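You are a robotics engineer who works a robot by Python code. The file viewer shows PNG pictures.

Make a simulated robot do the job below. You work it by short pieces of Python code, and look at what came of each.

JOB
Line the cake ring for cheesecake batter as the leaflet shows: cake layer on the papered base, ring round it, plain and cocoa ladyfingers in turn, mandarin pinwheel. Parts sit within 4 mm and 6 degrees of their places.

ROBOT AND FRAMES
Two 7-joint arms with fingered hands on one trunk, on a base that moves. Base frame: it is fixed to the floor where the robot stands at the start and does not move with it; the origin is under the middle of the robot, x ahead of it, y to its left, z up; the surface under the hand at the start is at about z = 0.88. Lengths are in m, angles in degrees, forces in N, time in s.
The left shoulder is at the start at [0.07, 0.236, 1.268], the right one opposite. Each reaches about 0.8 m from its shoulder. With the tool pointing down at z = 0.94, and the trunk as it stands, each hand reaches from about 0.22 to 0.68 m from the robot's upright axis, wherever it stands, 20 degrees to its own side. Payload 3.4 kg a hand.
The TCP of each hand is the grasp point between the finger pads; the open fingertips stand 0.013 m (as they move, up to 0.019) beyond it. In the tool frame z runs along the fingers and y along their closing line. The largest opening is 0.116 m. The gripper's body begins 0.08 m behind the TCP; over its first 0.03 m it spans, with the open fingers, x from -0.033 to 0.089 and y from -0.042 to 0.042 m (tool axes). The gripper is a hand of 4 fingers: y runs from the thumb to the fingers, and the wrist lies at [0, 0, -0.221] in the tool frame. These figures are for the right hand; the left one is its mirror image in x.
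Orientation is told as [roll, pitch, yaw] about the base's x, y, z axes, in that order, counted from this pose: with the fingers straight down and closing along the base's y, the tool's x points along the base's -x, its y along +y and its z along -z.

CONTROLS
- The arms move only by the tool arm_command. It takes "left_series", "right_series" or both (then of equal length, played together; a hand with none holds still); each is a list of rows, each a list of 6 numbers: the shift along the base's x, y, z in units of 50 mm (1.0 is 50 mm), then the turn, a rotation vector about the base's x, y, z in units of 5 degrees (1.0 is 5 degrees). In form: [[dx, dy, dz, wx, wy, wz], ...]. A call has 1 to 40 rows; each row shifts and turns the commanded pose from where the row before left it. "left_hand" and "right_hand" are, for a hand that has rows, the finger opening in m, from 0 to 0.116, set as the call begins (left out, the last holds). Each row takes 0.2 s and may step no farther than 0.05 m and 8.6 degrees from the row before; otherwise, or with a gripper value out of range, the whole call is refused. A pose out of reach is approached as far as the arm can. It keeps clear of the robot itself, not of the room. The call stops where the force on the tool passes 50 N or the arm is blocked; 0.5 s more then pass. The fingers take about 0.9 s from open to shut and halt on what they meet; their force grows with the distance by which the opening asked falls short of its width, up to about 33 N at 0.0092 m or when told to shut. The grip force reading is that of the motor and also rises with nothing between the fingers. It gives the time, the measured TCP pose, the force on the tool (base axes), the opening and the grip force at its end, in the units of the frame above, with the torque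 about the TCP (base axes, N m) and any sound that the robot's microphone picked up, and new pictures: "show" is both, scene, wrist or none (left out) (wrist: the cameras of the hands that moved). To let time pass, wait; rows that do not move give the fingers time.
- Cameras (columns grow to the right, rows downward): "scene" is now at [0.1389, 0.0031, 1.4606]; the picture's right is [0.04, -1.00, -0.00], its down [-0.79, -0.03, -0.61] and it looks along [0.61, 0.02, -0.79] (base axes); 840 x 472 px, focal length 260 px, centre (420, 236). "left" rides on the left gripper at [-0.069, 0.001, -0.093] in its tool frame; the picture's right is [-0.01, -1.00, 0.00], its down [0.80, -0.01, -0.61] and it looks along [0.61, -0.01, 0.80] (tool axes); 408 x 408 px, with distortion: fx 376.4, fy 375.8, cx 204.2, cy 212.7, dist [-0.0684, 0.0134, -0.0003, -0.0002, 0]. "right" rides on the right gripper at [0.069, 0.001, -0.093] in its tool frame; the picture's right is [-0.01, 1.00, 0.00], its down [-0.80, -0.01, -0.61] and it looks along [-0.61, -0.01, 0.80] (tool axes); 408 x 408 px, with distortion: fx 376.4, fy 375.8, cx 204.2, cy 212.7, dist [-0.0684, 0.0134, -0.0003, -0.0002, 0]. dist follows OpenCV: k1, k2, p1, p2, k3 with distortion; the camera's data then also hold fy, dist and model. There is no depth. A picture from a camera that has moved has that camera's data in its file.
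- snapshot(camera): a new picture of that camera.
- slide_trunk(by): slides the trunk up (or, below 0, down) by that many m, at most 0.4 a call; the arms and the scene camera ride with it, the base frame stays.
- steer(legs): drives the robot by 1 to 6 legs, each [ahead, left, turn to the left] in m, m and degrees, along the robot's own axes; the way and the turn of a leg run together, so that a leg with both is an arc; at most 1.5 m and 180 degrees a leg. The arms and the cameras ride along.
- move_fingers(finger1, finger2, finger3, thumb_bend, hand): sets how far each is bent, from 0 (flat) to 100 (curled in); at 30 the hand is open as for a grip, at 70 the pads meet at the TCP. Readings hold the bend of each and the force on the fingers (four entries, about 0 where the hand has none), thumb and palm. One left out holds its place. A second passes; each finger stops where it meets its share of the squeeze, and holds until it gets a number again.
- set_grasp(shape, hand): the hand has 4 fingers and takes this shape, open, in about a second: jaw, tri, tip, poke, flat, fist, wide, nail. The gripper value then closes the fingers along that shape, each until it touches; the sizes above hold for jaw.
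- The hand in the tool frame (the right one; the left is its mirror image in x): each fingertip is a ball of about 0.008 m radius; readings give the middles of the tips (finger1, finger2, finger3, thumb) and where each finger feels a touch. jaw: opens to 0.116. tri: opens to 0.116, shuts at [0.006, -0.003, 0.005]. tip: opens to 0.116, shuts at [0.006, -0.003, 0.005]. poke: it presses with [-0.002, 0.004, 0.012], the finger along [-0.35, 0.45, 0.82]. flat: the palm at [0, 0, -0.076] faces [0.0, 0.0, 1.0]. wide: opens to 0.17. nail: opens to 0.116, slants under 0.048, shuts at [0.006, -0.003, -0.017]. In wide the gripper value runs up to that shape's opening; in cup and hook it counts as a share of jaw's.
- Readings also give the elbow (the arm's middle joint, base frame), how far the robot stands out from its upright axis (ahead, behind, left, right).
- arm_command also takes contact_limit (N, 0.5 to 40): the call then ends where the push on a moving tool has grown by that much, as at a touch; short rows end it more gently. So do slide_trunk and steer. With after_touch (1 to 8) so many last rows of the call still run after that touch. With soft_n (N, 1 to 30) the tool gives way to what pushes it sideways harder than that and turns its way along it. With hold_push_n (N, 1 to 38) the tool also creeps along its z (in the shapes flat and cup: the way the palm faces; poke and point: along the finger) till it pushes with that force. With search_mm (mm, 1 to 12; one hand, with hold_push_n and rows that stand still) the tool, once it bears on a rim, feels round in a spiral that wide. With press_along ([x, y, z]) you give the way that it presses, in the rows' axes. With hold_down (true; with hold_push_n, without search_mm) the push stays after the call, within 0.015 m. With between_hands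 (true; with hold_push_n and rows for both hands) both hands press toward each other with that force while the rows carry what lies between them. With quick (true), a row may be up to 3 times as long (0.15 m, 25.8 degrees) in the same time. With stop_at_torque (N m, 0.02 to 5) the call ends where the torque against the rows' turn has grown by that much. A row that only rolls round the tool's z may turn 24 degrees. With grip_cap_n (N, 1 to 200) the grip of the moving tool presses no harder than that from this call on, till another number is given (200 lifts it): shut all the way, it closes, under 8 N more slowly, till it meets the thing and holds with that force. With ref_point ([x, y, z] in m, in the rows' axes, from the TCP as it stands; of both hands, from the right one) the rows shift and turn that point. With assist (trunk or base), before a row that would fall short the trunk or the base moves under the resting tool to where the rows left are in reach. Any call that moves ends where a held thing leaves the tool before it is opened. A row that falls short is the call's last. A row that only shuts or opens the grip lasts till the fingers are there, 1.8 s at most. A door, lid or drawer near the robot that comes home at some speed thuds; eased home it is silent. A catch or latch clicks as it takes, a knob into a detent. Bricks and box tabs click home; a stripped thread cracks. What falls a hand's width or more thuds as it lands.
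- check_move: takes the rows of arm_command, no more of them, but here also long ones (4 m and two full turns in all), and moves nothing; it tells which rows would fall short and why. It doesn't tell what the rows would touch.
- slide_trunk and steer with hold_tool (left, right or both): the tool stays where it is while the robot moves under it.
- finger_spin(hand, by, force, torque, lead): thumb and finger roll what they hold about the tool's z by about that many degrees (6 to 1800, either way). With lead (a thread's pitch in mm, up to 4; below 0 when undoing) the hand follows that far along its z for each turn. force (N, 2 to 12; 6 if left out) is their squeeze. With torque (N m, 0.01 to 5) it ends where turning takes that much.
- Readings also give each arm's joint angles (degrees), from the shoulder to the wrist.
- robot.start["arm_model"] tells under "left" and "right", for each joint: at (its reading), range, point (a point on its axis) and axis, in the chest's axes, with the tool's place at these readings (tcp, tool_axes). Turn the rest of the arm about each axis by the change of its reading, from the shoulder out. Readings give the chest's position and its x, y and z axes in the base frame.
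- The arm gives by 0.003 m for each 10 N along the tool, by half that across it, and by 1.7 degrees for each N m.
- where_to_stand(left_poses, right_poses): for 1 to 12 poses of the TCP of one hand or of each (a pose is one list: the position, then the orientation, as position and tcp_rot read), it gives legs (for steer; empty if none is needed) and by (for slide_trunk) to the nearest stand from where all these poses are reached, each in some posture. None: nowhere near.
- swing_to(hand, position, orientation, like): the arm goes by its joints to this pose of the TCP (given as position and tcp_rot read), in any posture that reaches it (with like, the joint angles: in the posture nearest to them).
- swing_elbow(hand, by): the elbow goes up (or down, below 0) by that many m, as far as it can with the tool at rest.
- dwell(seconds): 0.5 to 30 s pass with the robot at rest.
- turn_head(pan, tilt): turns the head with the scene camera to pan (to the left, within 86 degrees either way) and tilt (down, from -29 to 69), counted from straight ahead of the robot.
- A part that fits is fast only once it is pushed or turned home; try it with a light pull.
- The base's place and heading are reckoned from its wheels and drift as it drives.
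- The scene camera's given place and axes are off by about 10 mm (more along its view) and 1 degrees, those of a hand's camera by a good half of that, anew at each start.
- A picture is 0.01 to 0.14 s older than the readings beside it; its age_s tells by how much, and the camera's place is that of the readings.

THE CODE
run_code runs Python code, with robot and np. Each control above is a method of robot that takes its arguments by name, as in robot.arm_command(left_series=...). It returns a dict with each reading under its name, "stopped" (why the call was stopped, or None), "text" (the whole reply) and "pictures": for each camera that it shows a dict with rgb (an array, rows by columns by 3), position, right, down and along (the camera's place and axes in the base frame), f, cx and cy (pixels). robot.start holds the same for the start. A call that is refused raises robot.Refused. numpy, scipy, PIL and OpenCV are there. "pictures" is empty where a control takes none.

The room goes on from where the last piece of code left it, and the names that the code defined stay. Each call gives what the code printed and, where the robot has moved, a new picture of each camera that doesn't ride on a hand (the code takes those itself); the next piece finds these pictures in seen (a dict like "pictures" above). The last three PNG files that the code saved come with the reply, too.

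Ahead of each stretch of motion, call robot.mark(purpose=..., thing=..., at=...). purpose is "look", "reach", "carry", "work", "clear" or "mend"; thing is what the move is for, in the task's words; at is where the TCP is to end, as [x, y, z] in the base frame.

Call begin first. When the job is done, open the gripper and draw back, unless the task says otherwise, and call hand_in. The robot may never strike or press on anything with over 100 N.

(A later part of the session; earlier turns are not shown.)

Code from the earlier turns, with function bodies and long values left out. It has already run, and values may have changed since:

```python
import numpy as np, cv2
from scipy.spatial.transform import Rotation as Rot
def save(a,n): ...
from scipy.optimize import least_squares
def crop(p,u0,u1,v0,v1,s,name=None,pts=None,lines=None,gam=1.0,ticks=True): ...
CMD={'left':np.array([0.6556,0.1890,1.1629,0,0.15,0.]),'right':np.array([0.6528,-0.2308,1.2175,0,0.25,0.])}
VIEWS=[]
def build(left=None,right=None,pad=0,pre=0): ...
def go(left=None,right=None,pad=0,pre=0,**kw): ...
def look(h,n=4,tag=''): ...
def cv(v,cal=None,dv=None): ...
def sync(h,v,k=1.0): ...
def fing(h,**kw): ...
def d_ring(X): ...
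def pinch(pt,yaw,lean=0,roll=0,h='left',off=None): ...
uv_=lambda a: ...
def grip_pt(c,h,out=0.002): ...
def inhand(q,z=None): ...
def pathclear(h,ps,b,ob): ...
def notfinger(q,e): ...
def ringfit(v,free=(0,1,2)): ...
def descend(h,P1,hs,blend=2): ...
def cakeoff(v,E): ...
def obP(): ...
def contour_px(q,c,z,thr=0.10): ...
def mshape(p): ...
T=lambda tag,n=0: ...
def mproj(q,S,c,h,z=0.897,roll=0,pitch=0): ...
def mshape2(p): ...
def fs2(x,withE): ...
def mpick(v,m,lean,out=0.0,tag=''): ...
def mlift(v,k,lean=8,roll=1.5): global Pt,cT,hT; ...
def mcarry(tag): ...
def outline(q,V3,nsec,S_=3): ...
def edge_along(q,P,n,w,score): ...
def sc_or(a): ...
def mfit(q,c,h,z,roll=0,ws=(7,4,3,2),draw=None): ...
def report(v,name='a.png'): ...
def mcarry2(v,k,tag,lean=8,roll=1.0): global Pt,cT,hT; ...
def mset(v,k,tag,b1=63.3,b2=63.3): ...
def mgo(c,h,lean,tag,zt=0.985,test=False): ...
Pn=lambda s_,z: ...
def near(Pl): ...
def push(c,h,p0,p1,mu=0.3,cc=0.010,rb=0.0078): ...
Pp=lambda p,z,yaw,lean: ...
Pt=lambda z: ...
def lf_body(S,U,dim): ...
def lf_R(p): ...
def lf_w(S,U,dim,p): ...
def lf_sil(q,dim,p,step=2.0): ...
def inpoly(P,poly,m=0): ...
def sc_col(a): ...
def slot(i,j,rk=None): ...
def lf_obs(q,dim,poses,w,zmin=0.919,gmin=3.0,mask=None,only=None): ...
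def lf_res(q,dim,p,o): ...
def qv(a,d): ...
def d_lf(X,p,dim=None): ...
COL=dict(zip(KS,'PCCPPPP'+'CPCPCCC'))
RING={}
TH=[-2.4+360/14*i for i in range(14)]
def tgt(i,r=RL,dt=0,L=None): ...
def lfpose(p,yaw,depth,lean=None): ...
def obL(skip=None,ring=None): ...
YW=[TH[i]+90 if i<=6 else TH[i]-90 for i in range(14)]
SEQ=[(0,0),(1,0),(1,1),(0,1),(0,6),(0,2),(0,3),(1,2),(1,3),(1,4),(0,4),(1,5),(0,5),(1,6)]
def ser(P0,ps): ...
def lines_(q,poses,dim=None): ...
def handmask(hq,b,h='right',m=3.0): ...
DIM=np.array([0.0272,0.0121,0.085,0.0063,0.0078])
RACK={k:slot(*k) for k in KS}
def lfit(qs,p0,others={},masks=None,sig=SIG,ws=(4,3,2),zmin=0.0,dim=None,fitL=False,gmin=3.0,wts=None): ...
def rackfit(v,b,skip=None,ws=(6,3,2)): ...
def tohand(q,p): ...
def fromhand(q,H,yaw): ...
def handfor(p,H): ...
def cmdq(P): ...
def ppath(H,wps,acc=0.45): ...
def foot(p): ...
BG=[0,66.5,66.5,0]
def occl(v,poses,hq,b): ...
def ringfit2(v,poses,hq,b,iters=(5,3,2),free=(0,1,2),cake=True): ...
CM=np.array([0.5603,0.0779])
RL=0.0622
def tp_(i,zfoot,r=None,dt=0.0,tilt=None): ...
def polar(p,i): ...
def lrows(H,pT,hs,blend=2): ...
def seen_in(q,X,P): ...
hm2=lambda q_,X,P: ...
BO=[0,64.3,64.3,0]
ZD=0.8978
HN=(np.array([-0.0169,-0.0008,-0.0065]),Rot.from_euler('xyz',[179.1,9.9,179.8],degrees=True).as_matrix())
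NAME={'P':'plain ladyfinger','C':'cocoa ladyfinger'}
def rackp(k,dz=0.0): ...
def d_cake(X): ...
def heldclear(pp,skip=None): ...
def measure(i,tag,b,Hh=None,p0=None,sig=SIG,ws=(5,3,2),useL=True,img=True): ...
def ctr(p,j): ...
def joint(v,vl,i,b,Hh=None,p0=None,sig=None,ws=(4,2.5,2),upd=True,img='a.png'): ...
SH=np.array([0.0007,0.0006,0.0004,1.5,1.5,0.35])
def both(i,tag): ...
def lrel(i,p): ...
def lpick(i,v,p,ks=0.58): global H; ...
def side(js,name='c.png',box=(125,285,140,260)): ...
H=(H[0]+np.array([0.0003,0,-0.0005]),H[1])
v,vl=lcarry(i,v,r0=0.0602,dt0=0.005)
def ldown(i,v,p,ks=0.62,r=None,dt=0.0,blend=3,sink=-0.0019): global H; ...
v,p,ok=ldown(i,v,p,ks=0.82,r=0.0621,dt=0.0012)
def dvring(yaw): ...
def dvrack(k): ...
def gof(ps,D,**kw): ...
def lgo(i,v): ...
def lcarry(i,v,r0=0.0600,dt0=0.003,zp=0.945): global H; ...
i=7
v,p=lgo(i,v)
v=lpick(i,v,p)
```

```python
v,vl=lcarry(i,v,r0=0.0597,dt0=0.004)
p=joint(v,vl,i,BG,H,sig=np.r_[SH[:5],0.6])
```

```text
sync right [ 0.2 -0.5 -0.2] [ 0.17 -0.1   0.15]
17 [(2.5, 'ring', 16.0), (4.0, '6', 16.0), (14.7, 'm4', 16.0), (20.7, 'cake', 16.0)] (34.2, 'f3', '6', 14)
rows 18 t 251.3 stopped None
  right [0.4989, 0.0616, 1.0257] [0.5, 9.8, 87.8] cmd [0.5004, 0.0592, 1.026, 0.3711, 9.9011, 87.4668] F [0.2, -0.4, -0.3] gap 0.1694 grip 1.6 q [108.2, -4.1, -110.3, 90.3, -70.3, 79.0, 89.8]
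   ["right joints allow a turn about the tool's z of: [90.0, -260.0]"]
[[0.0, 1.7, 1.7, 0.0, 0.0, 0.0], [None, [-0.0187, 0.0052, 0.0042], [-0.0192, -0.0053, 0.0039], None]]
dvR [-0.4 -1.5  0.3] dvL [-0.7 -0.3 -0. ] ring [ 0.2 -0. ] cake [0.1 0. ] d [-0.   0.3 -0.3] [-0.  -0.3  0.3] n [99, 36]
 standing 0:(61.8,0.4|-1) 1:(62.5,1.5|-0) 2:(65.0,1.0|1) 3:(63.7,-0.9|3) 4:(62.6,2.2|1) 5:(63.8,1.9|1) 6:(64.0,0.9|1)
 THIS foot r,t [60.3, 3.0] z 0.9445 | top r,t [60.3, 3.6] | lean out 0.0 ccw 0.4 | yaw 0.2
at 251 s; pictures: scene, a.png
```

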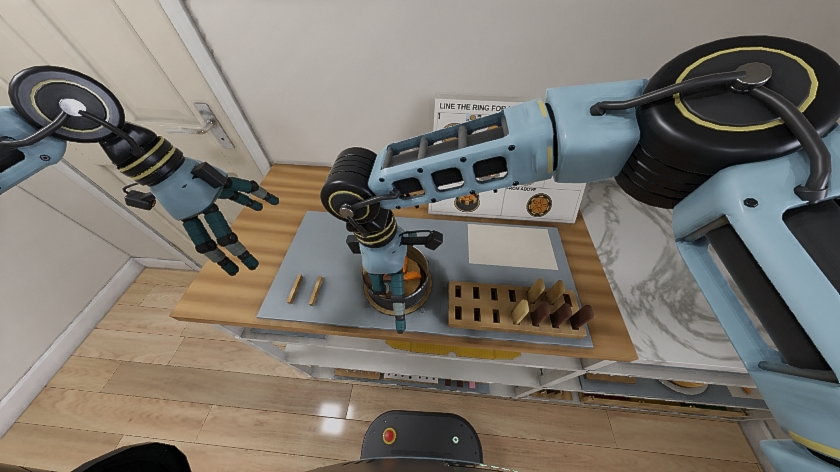

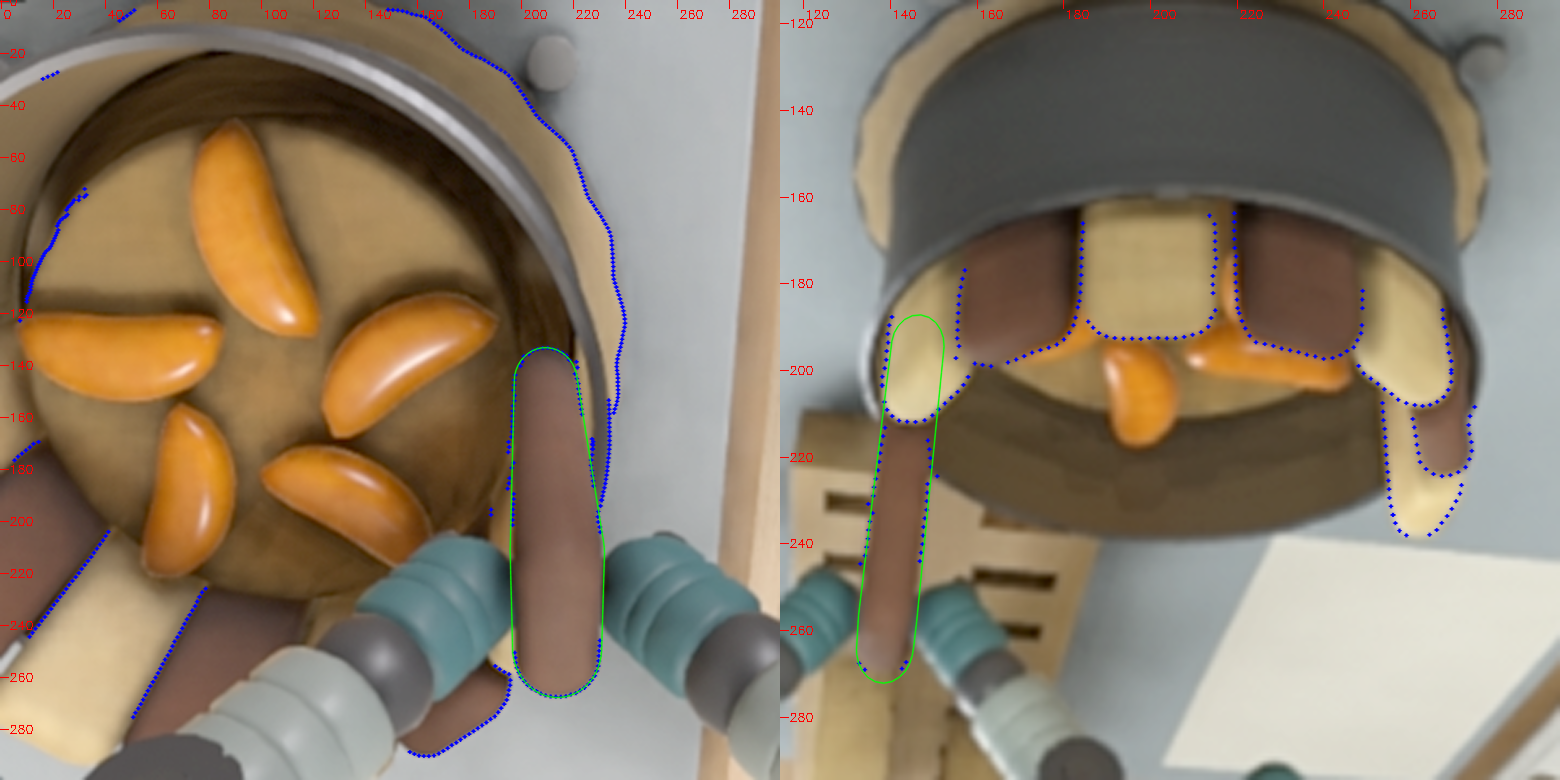

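```python
v,p,ok=ldown(i,v,p,ks=0.62,r=0.0620,dt=0.0004)
if ok: v=lrel(i,p)
```

```text
H [-16.   -0.7  -7.1] [179.4  10.2 179.8]
sync right [ 0.2  0.8 -0.2] [ 0.16 -0.11  0.25]
rows 12 t 254.3 stopped stopped in row 12 (right hand): the force on the tool changed by as much as was asked; the commanded pose now lies on the row's line, as far along as the tool got
  right [0.4971, 0.0638, 0.9796] [0.1, 10.3, 87.1] cmd [0.4971, 0.0638, 0.9796, 0.1, 10.3, 87.1] F [0.0, -0.3, 0.3] gap 0.1694 grip 2.2 q [103.8, -7.2, -114.5, 88.1, -73.7, 75.1, 91.5]
   ["right joints allow a turn about the tool's z of: [90.0, -260.0]", "stopped in row 12 (right hand): the force on the tool changed by as much as was asked; the commanded pose now lies on the row's line, as far along as the tool got"]
[[0.0, 2.0, 1.9, 0.0, 0.0, 0.1], [None, [-0.0188, 0.0062, 0.0039], [-0.0186, -0.0064, 0.0041], None]]
dvR [-0.5 -1.  -0.1] dvL [-0.6 -0.3  0.1] ring [ 0. -0.] cake [0.1 0.1] d [ 0.  -0.2  0. ] [-0.4 -0.3 -0. ] n [76, 5]
 standing 0:(61.8,0.4|-1) 1:(62.5,1.5|-0) 2:(65.0,1.0|1) 3:(63.8,-0.7|3) 4:(62.5,2.1|1) 5:(63.7,1.5|1) 6:(63.6,0.4|1)
 THIS foot r,t [62.0, -0.0] z 0.8982 | top r,t [62.2, -0.2] | lean out 0.2 ccw -0.2 | yaw -0.7
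err [-0.  -0.4  0.4] ok True
t 255.2 None pos [0.497, 0.0637, 0.9797] F [0.1, -0.2, -1.3] bend [0.0, 65.0, 64.0, 0.0] ff [0.0, 0.0, 0.1, 0.0, 0.0, 0.0] gap 0.1694 grip 0.1 
   tips [[0.0189, 0.0916, -0.011], [-0.0195, 0.0164, 0.004], [-0.0188, -0.0164, 0.0038], [0.018, -0.0918, -0.0112]] touch None
lean search (np.float32(19.581945), np.float64(1.0))
dvR [-0.5 -1.1  0.3] dvL [-0.8 -0.3  0.1] ring [ 0.1 -0. ] cake [0.1 0.1] d [-0.2  0.5 -0. ] [-0.1 -0.   0. ] n [103, 8]
 standing 0:(61.8,0.4|-1) 1:(62.6,1.4|-0) 2:(64.9,1.0|1) 3:(63.8,-0.7|3) 4:(62.5,2.1|1) 5:(63.8,1.3|0) 6:(63.7,0.3|0)
 THIS foot r,t [61.8, 0.5] z 0.8978 | top r,t [63.2, 0.5] | lean out 1.0 ccw 0.0 | yaw -0.8
at 255 s; pictures: scene, b.png, c.png
```

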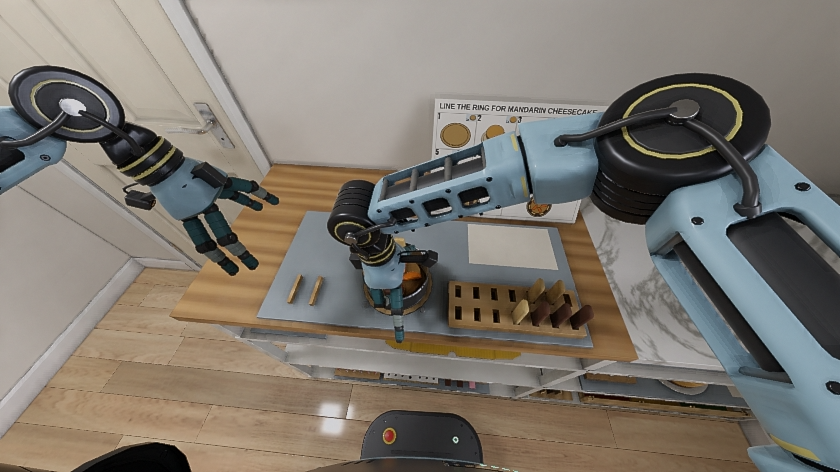

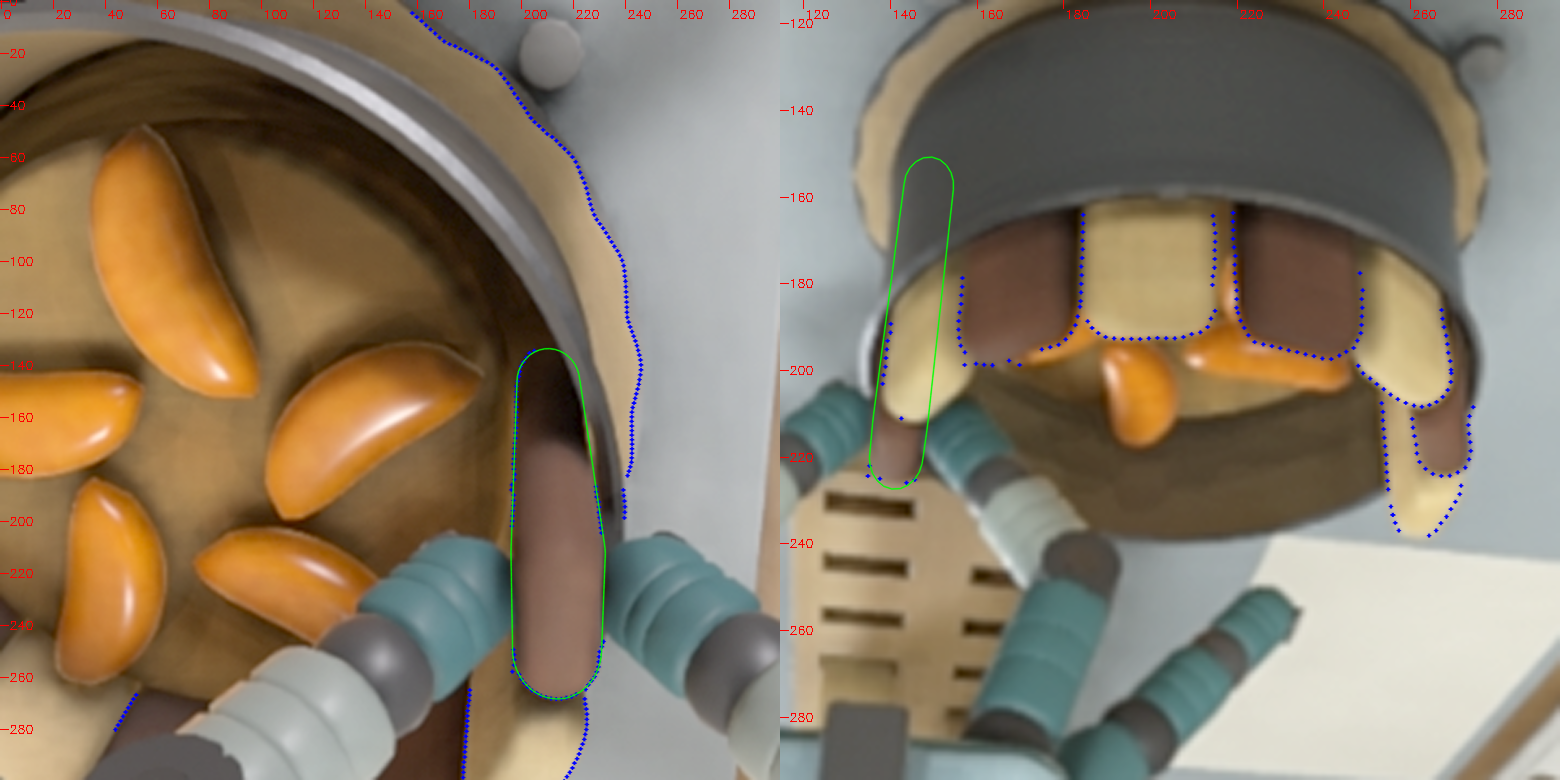

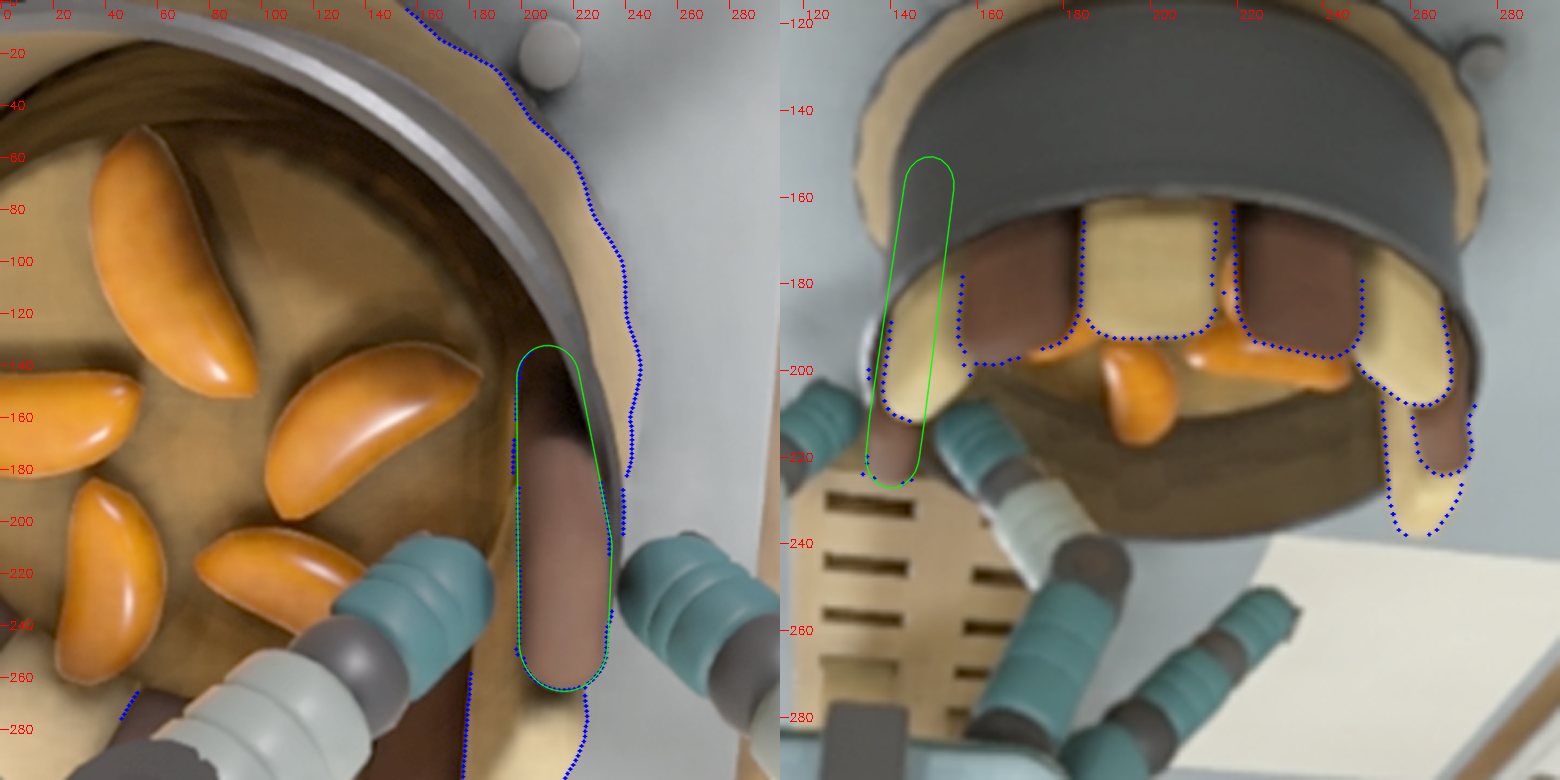

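```python
i=8; v,p=lgo(i,v)
assert np.abs(p-RACK[SEQ[i]])[:2].max()<0.0012
v=lpick(i,v,p)
assert abs(H[0][0]+0.0169)<0.0018 and abs(H[0][2]+0.0065)<0.002
import shutil; shutil.copy('a.png','c.png')
v,vl=lcarry(i,v,r0=0.0597,dt0=0.0033)
p=joint(v,vl,i,BG,H,sig=np.r_[SH[:5],0.6])
```

```text
sync right [-0.6 -0.3  0.5] [-0.05  0.    0.03]
centring 1.2
(14.2, 'f3', '(1, 3)', 12)
rows 17 t 259.1 stopped None
  right [0.4942, -0.1834, 1.0063] [0.9, 9.8, 177.9] cmd [0.4952, -0.1818, 1.007, 0.8787, 9.9019, 177.8622] F [-0.1, -0.1, 0.6] gap 0.1694 grip 0.1 q [115.1, 56.2, -125.0, 137.2, -101.1, 69.9, -7.5]
   ["right joints allow a turn about the tool's z of: [180.0, -160.0]"]
rack dv [ 1.58 -0.45  0.53] {(0, 4): (87, 0.31), (0, 5): (37, 0.26), (1, 3): (85, 0.42), (1, 4): (73, 0.13), (1, 5): (66, 0.12)}
piece off [ 0.1  0.2 -0. ] [-0.1 -0.2 -0.1] [81] 0.24
sync right [-1.9 -1.5 -0. ] [-0.04 -0.08 -0.  ]
rows 4 t 260.4 stopped None
  right [0.495, -0.1799, 0.9778] [0.9, 9.7, 177.8] cmd [0.4977, -0.1816, 0.977, 0.8787, 9.9019, 177.8622] F [-0.2, 0.0, 0.2] gap 0.1694 grip 0.1 q [110.6, 54.2, -127.0, 135.6, -106.7, 67.3, -5.0]
   ["right joints allow a turn about the tool's z of: [180.0, -170.0]"]
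t 261.5 None pos [0.495, -0.1797, 0.9777] F [-0.7, -0.4, -0.1] bend [0.0, 68.0, 67.0, 0.0] ff [0.1, 2.2, 2.1, 0.0, 0.0, 0.1] gap 0.1694 grip 1.6 
   tips [[0.0189, 0.0916, -0.011], [-0.0189, 0.0117, 0.0031], [-0.0188, -0.012, 0.0029], [0.018, -0.0918, -0.0112]] touch [None, [-0.0193, 0.0063, 0.0027], [-0.0196, -0.0062, 0.003], None]
rack dv [-0.08 -3.63 -4.73] {(0, 4): (84, 0.32), (1, 4): (72, 0.3), (1, 5): (26, 0.43)}
moved [ 1.  -1.5 -0.2] [ 1.7 -1.2  0.2] [70] 0.4 H [-11.5  -1.4  -9.7] [-180.     9.9  178. ]
Traceback (most recent call last):
  File "code137", line 4, in <module>
    assert abs(H[0][0]+0.0169)<0.0018 and abs(H[0][2]+0.0065)<0.002
           ^^^^^^^^^^^^^^^^^^^^^^^^^^^^^^^^^^^^^^^^^^^^^^^^^^^^^^^^
AssertionError
at 262 s; pictures: scene, a.png, b.png
```

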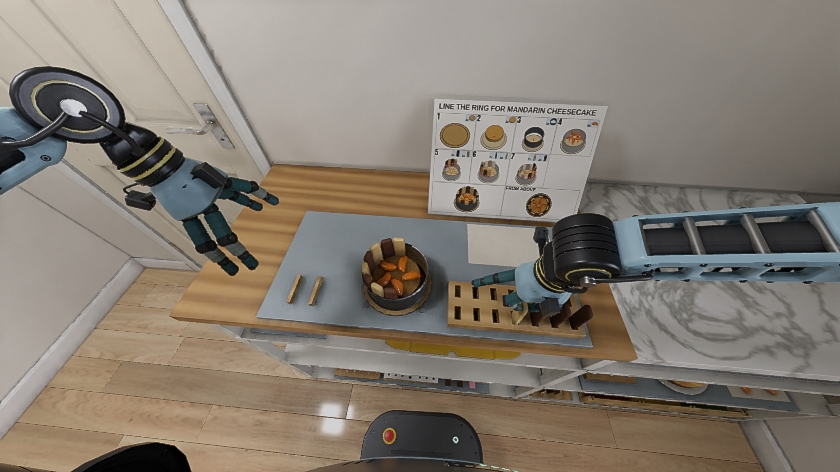

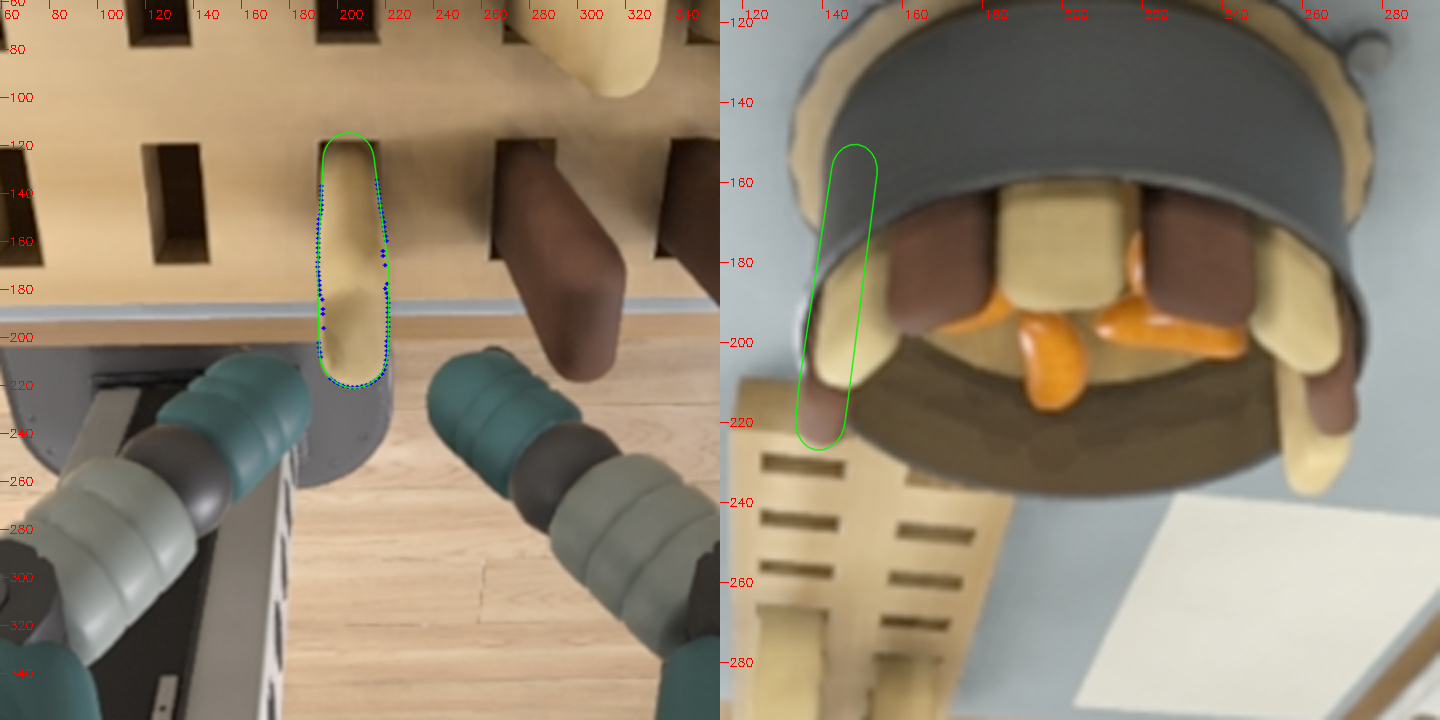

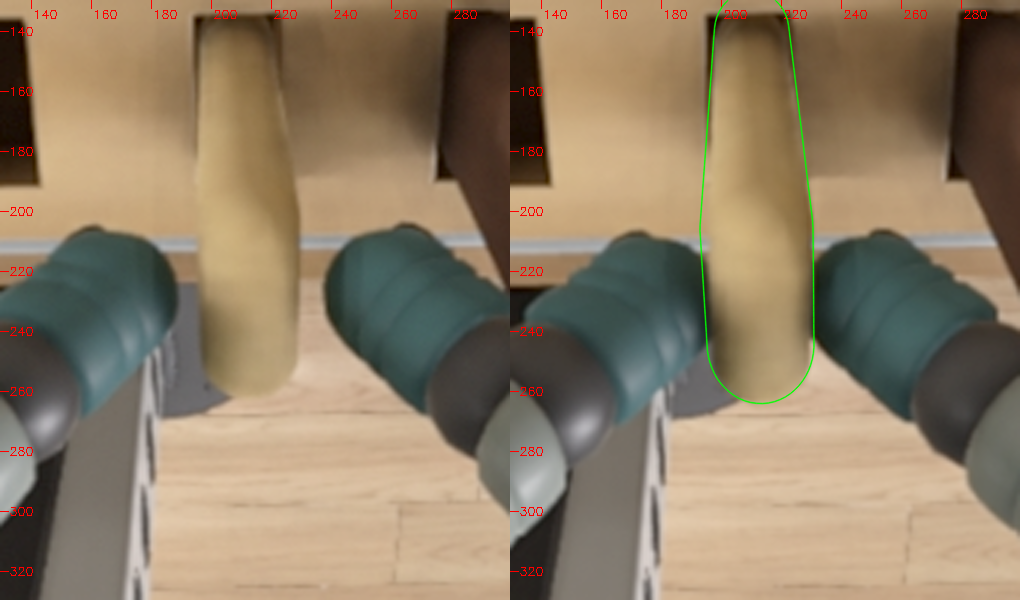

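```python
def rackfit(v,b,skip=None,ws=(6,3,2),d0=None,s0=(0.001,0.001,0.0004)):
    d0=np.array([0.0015,-0.0008,0.0]) if d0 is None else d0[:3].copy(); v['dv']=np.r_[d0,0,0,0]
    for w in ws:
        q=cv(v); O=lf_obs(q,DIM,RACK,w,zmin=0.925,mask=handmask(q,b)); O={k:o for k,o in O.items() if k!=skip and len(o['E'])}
        def f(x):
            q_=cv(v,dv=np.r_[x,0,0,0]); return np.concatenate([(x-d0)/np.array(s0)]+[0.6*lf_res(q_,DIM,RACK[k],o) for k,o in O.items()])
        def rho(z):
            t=1+z/0.1; r_=np.array([0.2*(np.sqrt(t)-1),t**-0.5,-5*t**-1.5]); r_[0,:3]=z[:3]; r_[1,:3]=1; r_[2,:3]=0; return r_
        s=least_squares(f,v['dv'][:3],x_scale=0.001,loss=rho,max_nfev=15); v['dv'][:3]=s.x
    print('rack dv',np.round(s.x*1000,2),{k:(len(o['E']),round(float(np.median(np.abs(lf_res(cv(v),DIM,RACK[k],o)))),2)) for k,o in O.items()})
def gripfit(i,v,d0):
    global H
    k=SEQ[i]; rackfit(v,BG,skip=k,ws=(3,2),d0=d0,s0=(0.0004,0.0004,0.0002)); q=cv(v); hm=handmask(q,BG); pT=rackp(k)
    p,inf=lfit([q],pT,others={a_:b_ for a_,b_ in RACK.items() if a_!=k},masks=[hm],zmin=0.922,sig=np.array([0.002,0.002,0.0001,3,3,0.2]),ws=(5,3,2))
    H=tohand(q,p); print('moved',np.round((p-pT)[:3]*1000,1),np.round((p-pT)[3:],1),inf['n'],inf['med'],'H',np.round(H[0]*1000,1),np.round(Rot.from_matrix(H[1]).as_euler('xyz',degrees=True),1))
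    return q,p
def lpick(i,v,p,ks=0.65):
    k=SEQ[i]; sync('right',v,ks); pT=rackp(k); pT[:2]=p[:2]; d0=v['dv'].copy(); d0[2]*=0.5
    top=fromhand(cmdq(CMD['right']),HN,pT[3])[2]-pT[2]
    r=go(right=lrows(HN,pT,[top*0.82,top*0.5,top*0.18,0],2))
    v0=look('right',n=2,tag='L%d_at'%i)
    r=fing('right',finger2=80,finger3=80)
    v=look('right',tag='L%d_grip'%i); q,p=gripfit(i,v,d0)
    save(np.hstack([crop(v0,130,300,130,330,3,gam=0.7),crop(q,130,300,130,330,3,lines=lines_(q,[p]),gam=0.7)]),'b.png')
    f_=r['right_finger forces']; assert min(f_[1],f_[2])>1.2,f_
    return v
v=VIEWS[-1]; print(v['tag']); q,p=gripfit(i,v,np.array([0.0015,-0.0006,0.0002]))
crop(q,130,408,0,330,3,'b.png',lines=lines_(q,[p]+[RACK[k_] for k_ in [(0,4),(1,4)]]),gam=0.7)
assert abs(H[0][0]+0.0169)<0.0025 and abs(H[0][2]+0.0065)<0.002
v,vl=lcarry(i,v,r0=0.0597,dt0=0.0033)
p=joint(v,vl,i,BG,H,sig=np.r_[SH[:5],0.8])
```

```text
L8_grip
rack dv [ 2.16 -1.61  0.13] {(0, 4): (110, 0.49), (0, 5): (2, 0.59), (1, 4): (68, 0.25), (1, 5): (32, 0.2)}
moved [-0.4  0.3 -0. ] [-0.2 -0.7 -0. ] [69] 0.24 H [-15.9  -1.   -5.7] [179.8   9.8 179.9]
sync right [-1.6 -0.   0.6] [-0.02 -0.11 -0.05]
15 [(2.7, 'ring', 14.0), (3.7, '7', 14.0), (12.8, 'm4', 14.0), (20.6, 'cake', 14.0)] (34.3, 'f3', '7', 12)
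rows 16 t 265.1 stopped None
  right [0.5134, 0.0352, 1.0263] [0.6, 10.0, 113.4] cmd [0.5138, 0.0355, 1.0271, 0.3711, 9.9011, 113.1811] F [-0.7, -0.5, 0.3] gap 0.1694 grip 1.6 q [109.5, 0.9, -111.3, 96.5, -75.5, 77.3, 66.1]
   ["right joints allow a turn about the tool's z of: [110.0, -240.0]"]
[[0.1, 2.1, 2.2, 0.0, 0.0, 0.0], [None, [-0.0195, 0.0069, 0.003], [-0.0185, -0.0061, 0.0031], None]]
dvR [ 0.3 -0.5  0.3] dvL [-0.4 -0.4  0.2] ring [0.1 0.2] cake [ 0.2 -0. ] d [-0.4  0.4 -0.2] [ 0.1 -2.2  0.6] n [98, 46]
 standing 0:(61.8,0.3|-1) 1:(62.8,1.2|-0) 2:(65.0,0.9|1) 3:(63.8,-0.5|2) 4:(62.4,2.0|1) 5:(63.8,1.3|0) 6:(63.9,0.1|0) 7:(63.2,0.5|-1)
 THIS foot r,t [61.8, 3.5] z 0.9438 | top r,t [58.9, 4.3] | lean out -1.9 ccw 0.5 | yaw 0.3
at 265 s; pictures: scene, b.png, a.png
```

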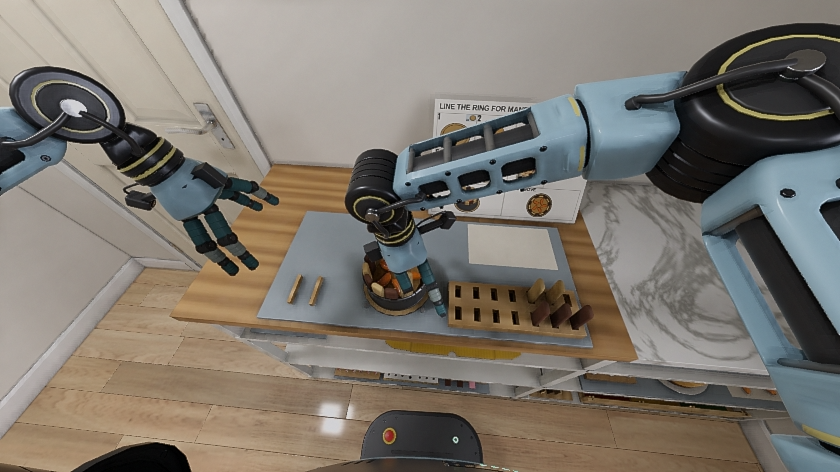

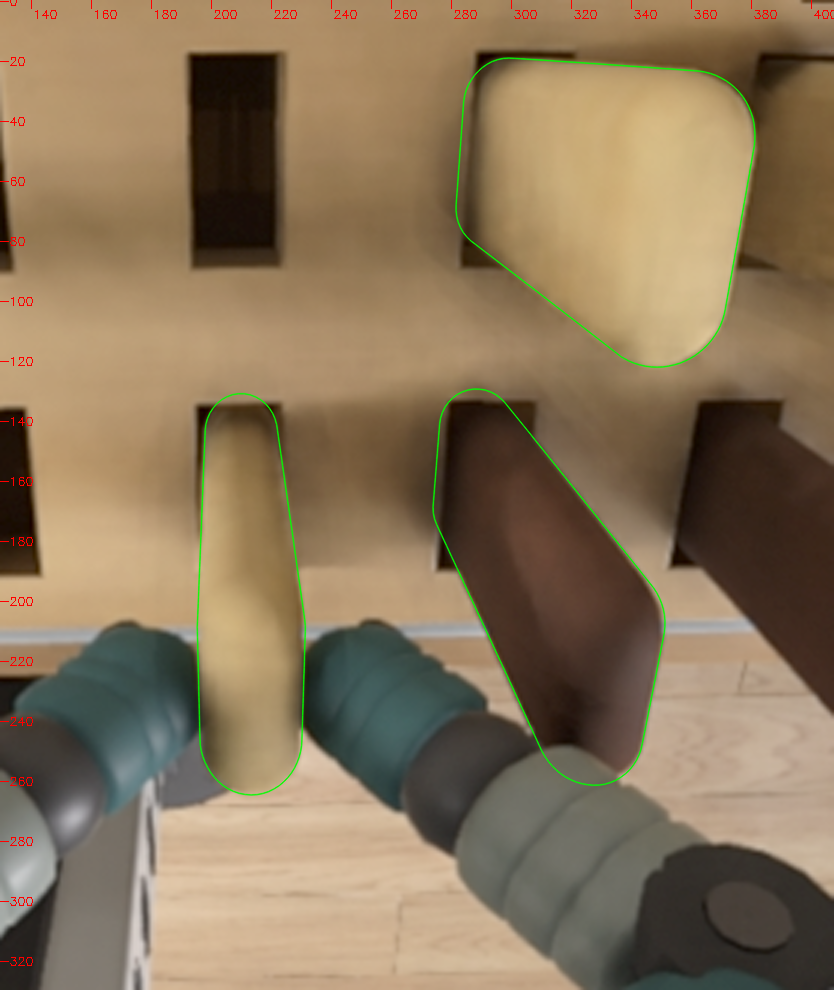

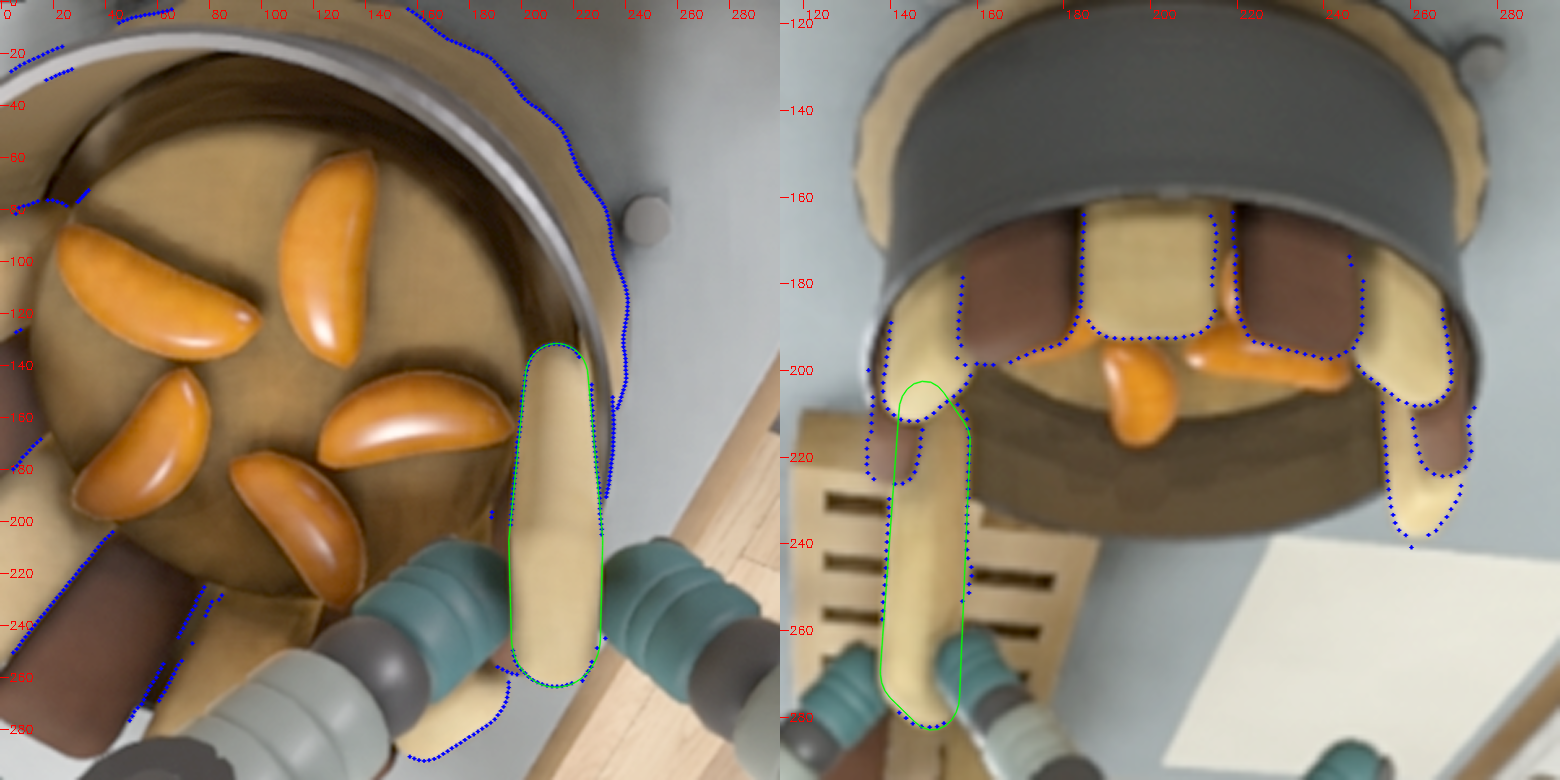

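```python
v,p,ok=ldown(i,v,p,ks=0.62,r=0.0619,dt=0.0001)
if ok: v=lrel(i,p)
```

```text
H [-15.2  -1.1  -5.9] [-178.7   10.5  179.7]
sync right [ 1.2 -0.1 -0.9] [0.22 0.12 0.15]
rows 12 t 268.3 stopped stopped in row 12 (right hand): the force on the tool changed by as much as was asked; the commanded pose now lies on the row's line, as far along as the tool got
  right [0.509, 0.0387, 0.9796] [-1.9, 10.6, 112.9] cmd [0.509, 0.0387, 0.9796, -1.9, 10.6, 112.9] F [0.1, -0.5, -0.2] gap 0.1694 grip 2.2 q [106.9, -2.3, -116.7, 97.2, -80.7, 70.9, 70.9]
   ["right joints allow a turn about the tool's z of: [100.0, -240.0]", "stopped in row 12 (right hand): the force on the tool changed by as much as was asked; the commanded pose now lies on the row's line, as far along as the tool got"]
[[0.0, 2.3, 2.3, 0.1, 0.1, 0.0], [None, [-0.0191, 0.0064, 0.0034], [-0.0189, -0.0065, 0.0025], None]]
dvR [ 0.3 -1.4  0.1] dvL [-0.3 -0.3  0.2] ring [-0.   0.1] cake [-0.   0.1] d [-0.2 -0.2  0.1] [-0.5 -0.7  0. ] n [67, 11]
 standing 0:(61.8,0.2|-1) 1:(62.7,1.2|-0) 2:(65.0,0.7|1) 3:(63.8,-0.5|2) 4:(62.4,2.0|1) 5:(63.7,1.2|1) 6:(63.9,-0.0|-0) 7:(63.4,0.3|-0)
 THIS foot r,t [61.3, 0.1] z 0.8977 | top r,t [61.2, -0.0] | lean out -0.1 ccw -0.1 | yaw -0.3
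err [-0.6 -0.  -0.1] ok True
t 269.4 None pos [0.5089, 0.0387, 0.9797] F [0.2, 0.7, -1.1] bend [0.0, 64.0, 64.0, 0.0] ff [0.0, 0.1, 0.0, 0.0, 0.1, 0.0] gap 0.1694 grip 0.0 
   tips [[0.0189, 0.0916, -0.011], [-0.0191, 0.0165, 0.0038], [-0.019, -0.0164, 0.0047], [0.018, -0.0918, -0.0112]] touch None
lean search (np.float32(24.609598), np.float64(1.5))
dvR [ 0.3 -1.3  0.3] dvL [-0.3 -0.4  0.2] ring [0.  0.1] cake [-0.1  0.1] d [-0.2 -0.6  0. ] [-0.5 -0.2 -0. ] n [99, 11]
 standing 0:(61.8,0.2|-1) 1:(62.8,1.2|-0) 2:(65.0,0.6|1) 3:(63.8,-0.6|2) 4:(62.3,1.9|1) 5:(63.7,1.1|1) 6:(64.0,-0.1|-0) 7:(63.4,0.1|-0)
 THIS foot r,t [61.5, -0.5] z 0.8978 | top r,t [63.4, -0.6] | lean out 1.3 ccw -0.0 | yaw -0.8
at 269 s; pictures: scene, b.png, c.png
```

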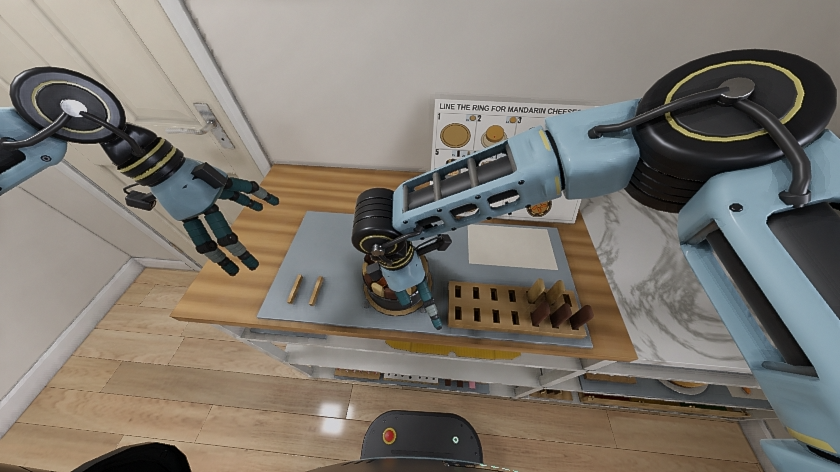

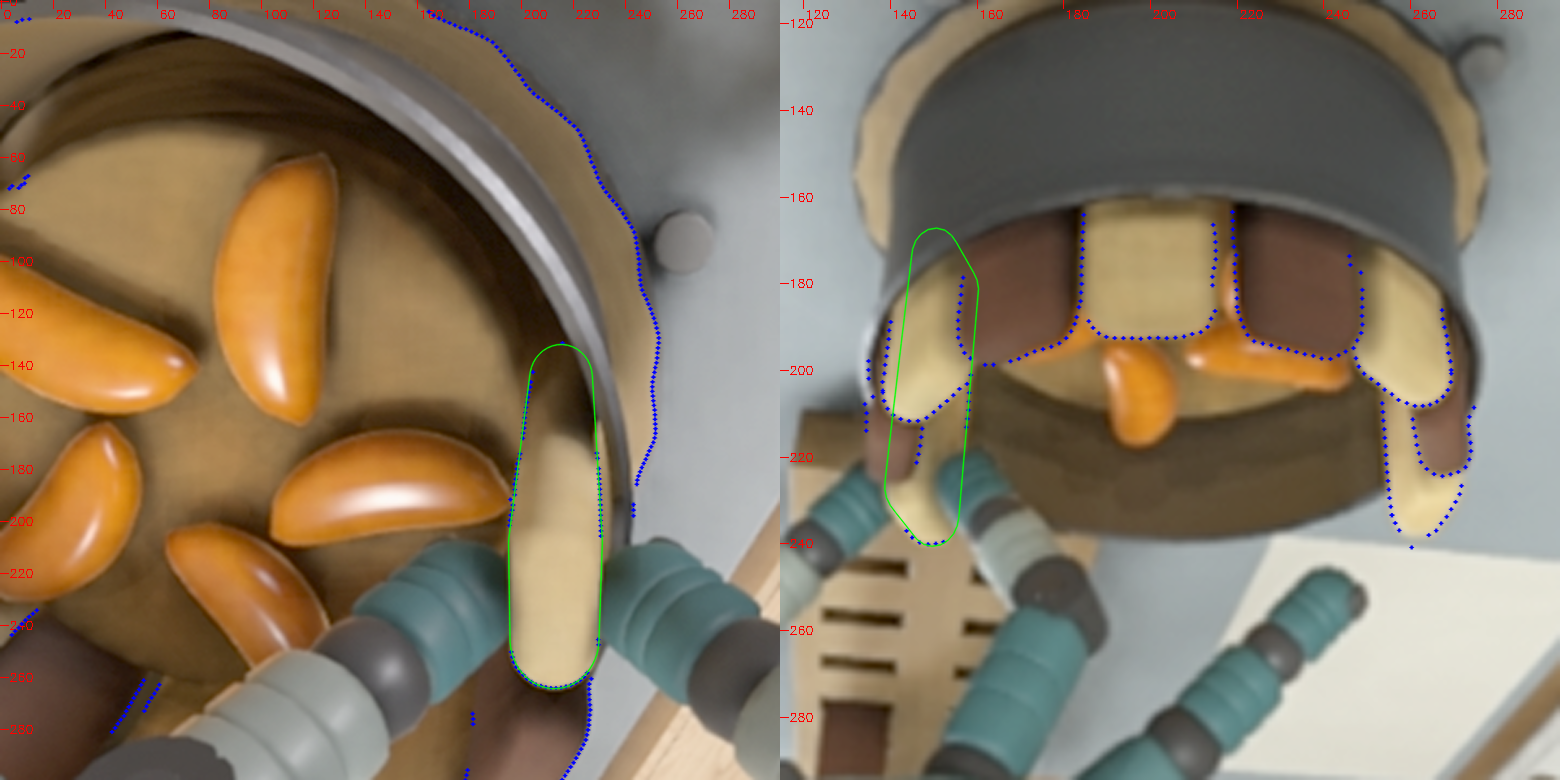

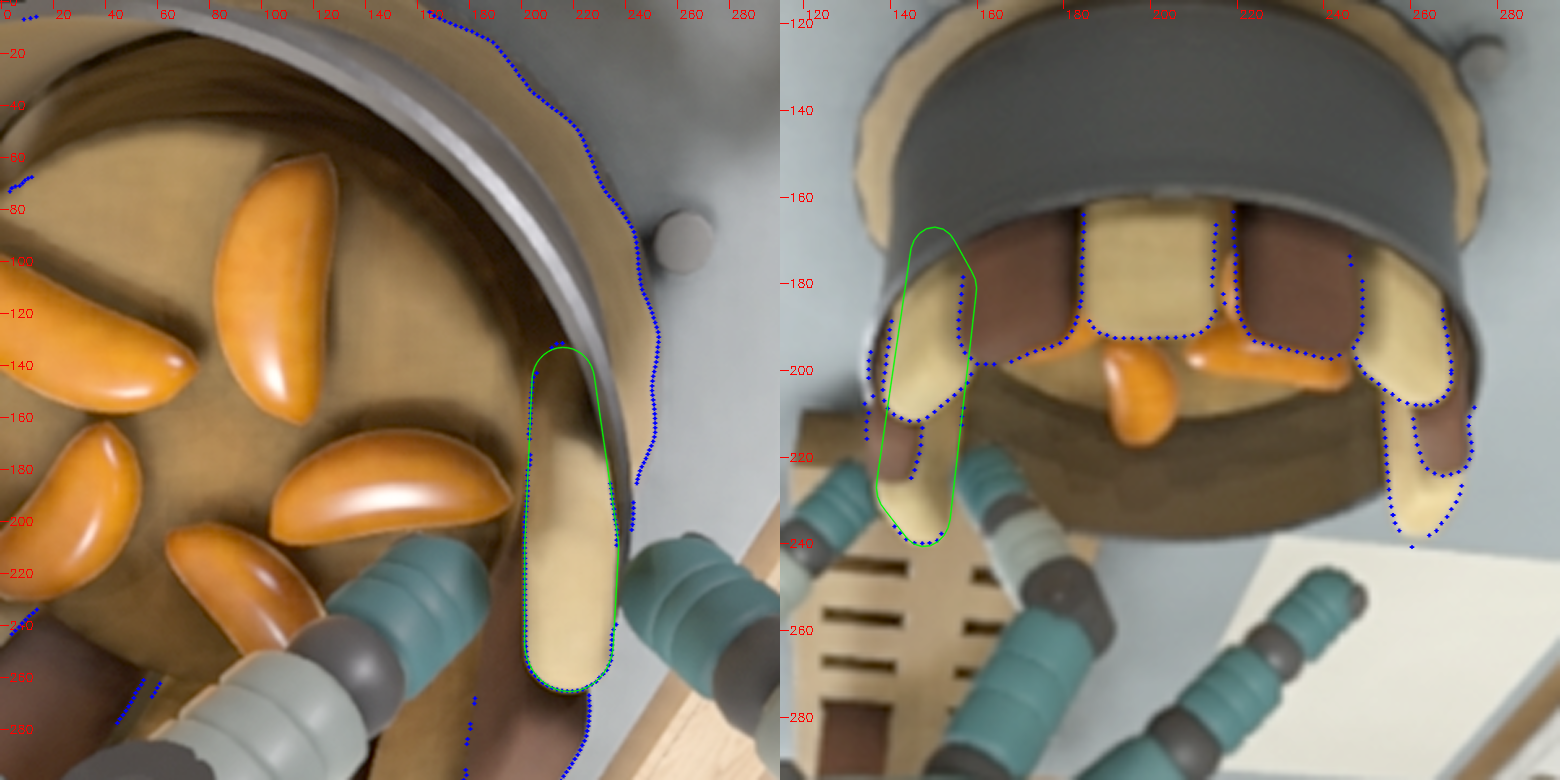

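```python
def fetch(i,v,r0=0.0597,dt0=0.003,zp=0.945):
    v,p=lgo(i,v)
    assert np.abs(p-RACK[SEQ[i]])[:2].max()<0.0012
    v=lpick(i,v,p)
    assert abs(H[0][0]+0.0169)<0.0022 and abs(H[0][2]+0.0065)<0.002
    shutil.copy('a.png','c.png')
    v,vl=lcarry(i,v,r0=r0,dt0=dt0,zp=zp)
    return v,vl,joint(v,vl,i,BG,H,sig=np.r_[SH[:5],0.8],ws=(5,3,2))
import shutil
i=9; v,vl,p=fetch(i,v,dt0=0.0026)
```

```text
sync right [ 0.3 -0.3  0.6] [-0.12  0.05 -0.04]
centring 1.6
(14.2, 'f3', '(1, 4)', 9)
rows 14 t 272.6 stopped None
  right [0.4949, -0.2207, 1.006] [0.8, 9.6, 177.7] cmd [0.4941, -0.2217, 1.007, 0.8787, 9.9019, 177.8622] F [1.3, -0.5, 0.2] gap 0.1694 grip 0.0 q [116.4, 66.8, -126.7, 138.4, -102.2, 72.2, -16.2]
   ["right joints allow a turn about the tool's z of: [190.0, -150.0]"]
rack dv [ 1.5  -0.7   0.37] {(0, 4): (91, 0.21), (0, 5): (90, 0.37), (1, 4): (94, 0.63), (1, 5): (73, 0.15), (1, 6): (64, 0.12)}
piece off [ 0.4 -0.  -0.1] [ 0.2  0.3 -0.2] [95] 0.38
sync right [-0.3 -0.2 -0.3] [-0.07 -0.29 -0.17]
rows 4 t 273.8 stopped None
  right [0.4959, -0.222, 0.9774] [0.9, 9.6, 177.7] cmd [0.4966, -0.2218, 0.977, 0.8787, 9.9019, 177.8622] F [0.1, -0.4, 0.4] gap 0.1694 grip 0.0 q [108.9, 65.9, -125.6, 136.8, -108.3, 70.1, -14.6]
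   ["right joints allow a turn about the tool's z of: [190.0, -160.0]"]
t 274.6 None pos [0.4962, -0.2209, 0.977] F [-0.1, 0.7, 0.5] bend [0.0, 67.0, 67.0, 0.0] ff [0.0, 1.8, 1.7, 0.0, 0.1, 0.0] gap 0.1694 grip 1.6 
   tips [[0.0189, 0.0916, -0.011], [-0.0191, 0.0123, 0.0047], [-0.0192, -0.0132, 0.0041], [0.018, -0.0918, -0.0112]] touch [None, [-0.019, 0.0062, 0.0041], [-0.0182, -0.0058, 0.0041], None]
rack dv [ 0.82 -0.67  0.06] {(0, 4): (114, 0.32), (0, 5): (112, 0.48), (1, 5): (67, 0.2), (1, 6): (32, 0.08)}
moved [ 0.3  0.2 -0. ] [ 0. -0. -0.] [79] 0.18 H [-16.3  -1.   -7.1] [179.1   9.6 179.6]
sync right [-0.6  0.  -0.8] [-0.02 -0.26 -0.21]
13 [(3.0, 'ring', 12.0), (3.9, '8', 12.0), (20.6, 'cake', 12.0), (22.4, '(0, 4)', 0.0)] (33.5, 'f3', '8', 10)
rows 14 t 277.8 stopped None
  right [0.536, 0.0209, 1.0261] [0.4, 10.1, 139.3] cmd [0.5364, 0.0189, 1.0258, 0.3711, 9.9011, 138.8954] F [-0.6, 0.2, -0.8] gap 0.1694 grip 1.5 q [107.0, 6.8, -109.6, 100.2, -83.5, 77.2, 40.9]
   ["right joints allow a turn about the tool's z of: [130.0, -210.0]"]
[[0.1, 1.6, 1.7, 0.0, 0.0, 0.1], [None, [-0.0191, 0.0063, 0.0039], [-0.0193, -0.0056, 0.0029], None]]
dvR [ 0.3 -1.4  0.4] dvL [ 0.2 -0.3 -0.3] ring [0.1 0.1] cake [0.1 0. ] d [-0.2  0.2 -0.5] [-0.3 -0.5  0.4] n [100, 44]
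 standing 0:(61.7,0.3|-0) 1:(62.8,1.2|-1) 2:(65.0,0.7|2) 3:(63.7,-0.5|2) 4:(62.3,1.8|0) 5:(63.6,1.0|0) 6:(63.8,-0.1|-0) 7:(63.5,0.0|0) 8:(63.4,-0.5|-1)
 THIS foot r,t [59.6, 2.6] z 0.9449 | top r,t [59.6, 2.8] | lean out 0.0 ccw 0.1 | yaw -0.1
at 278 s; pictures: scene, b.png, c.png, a.png
```

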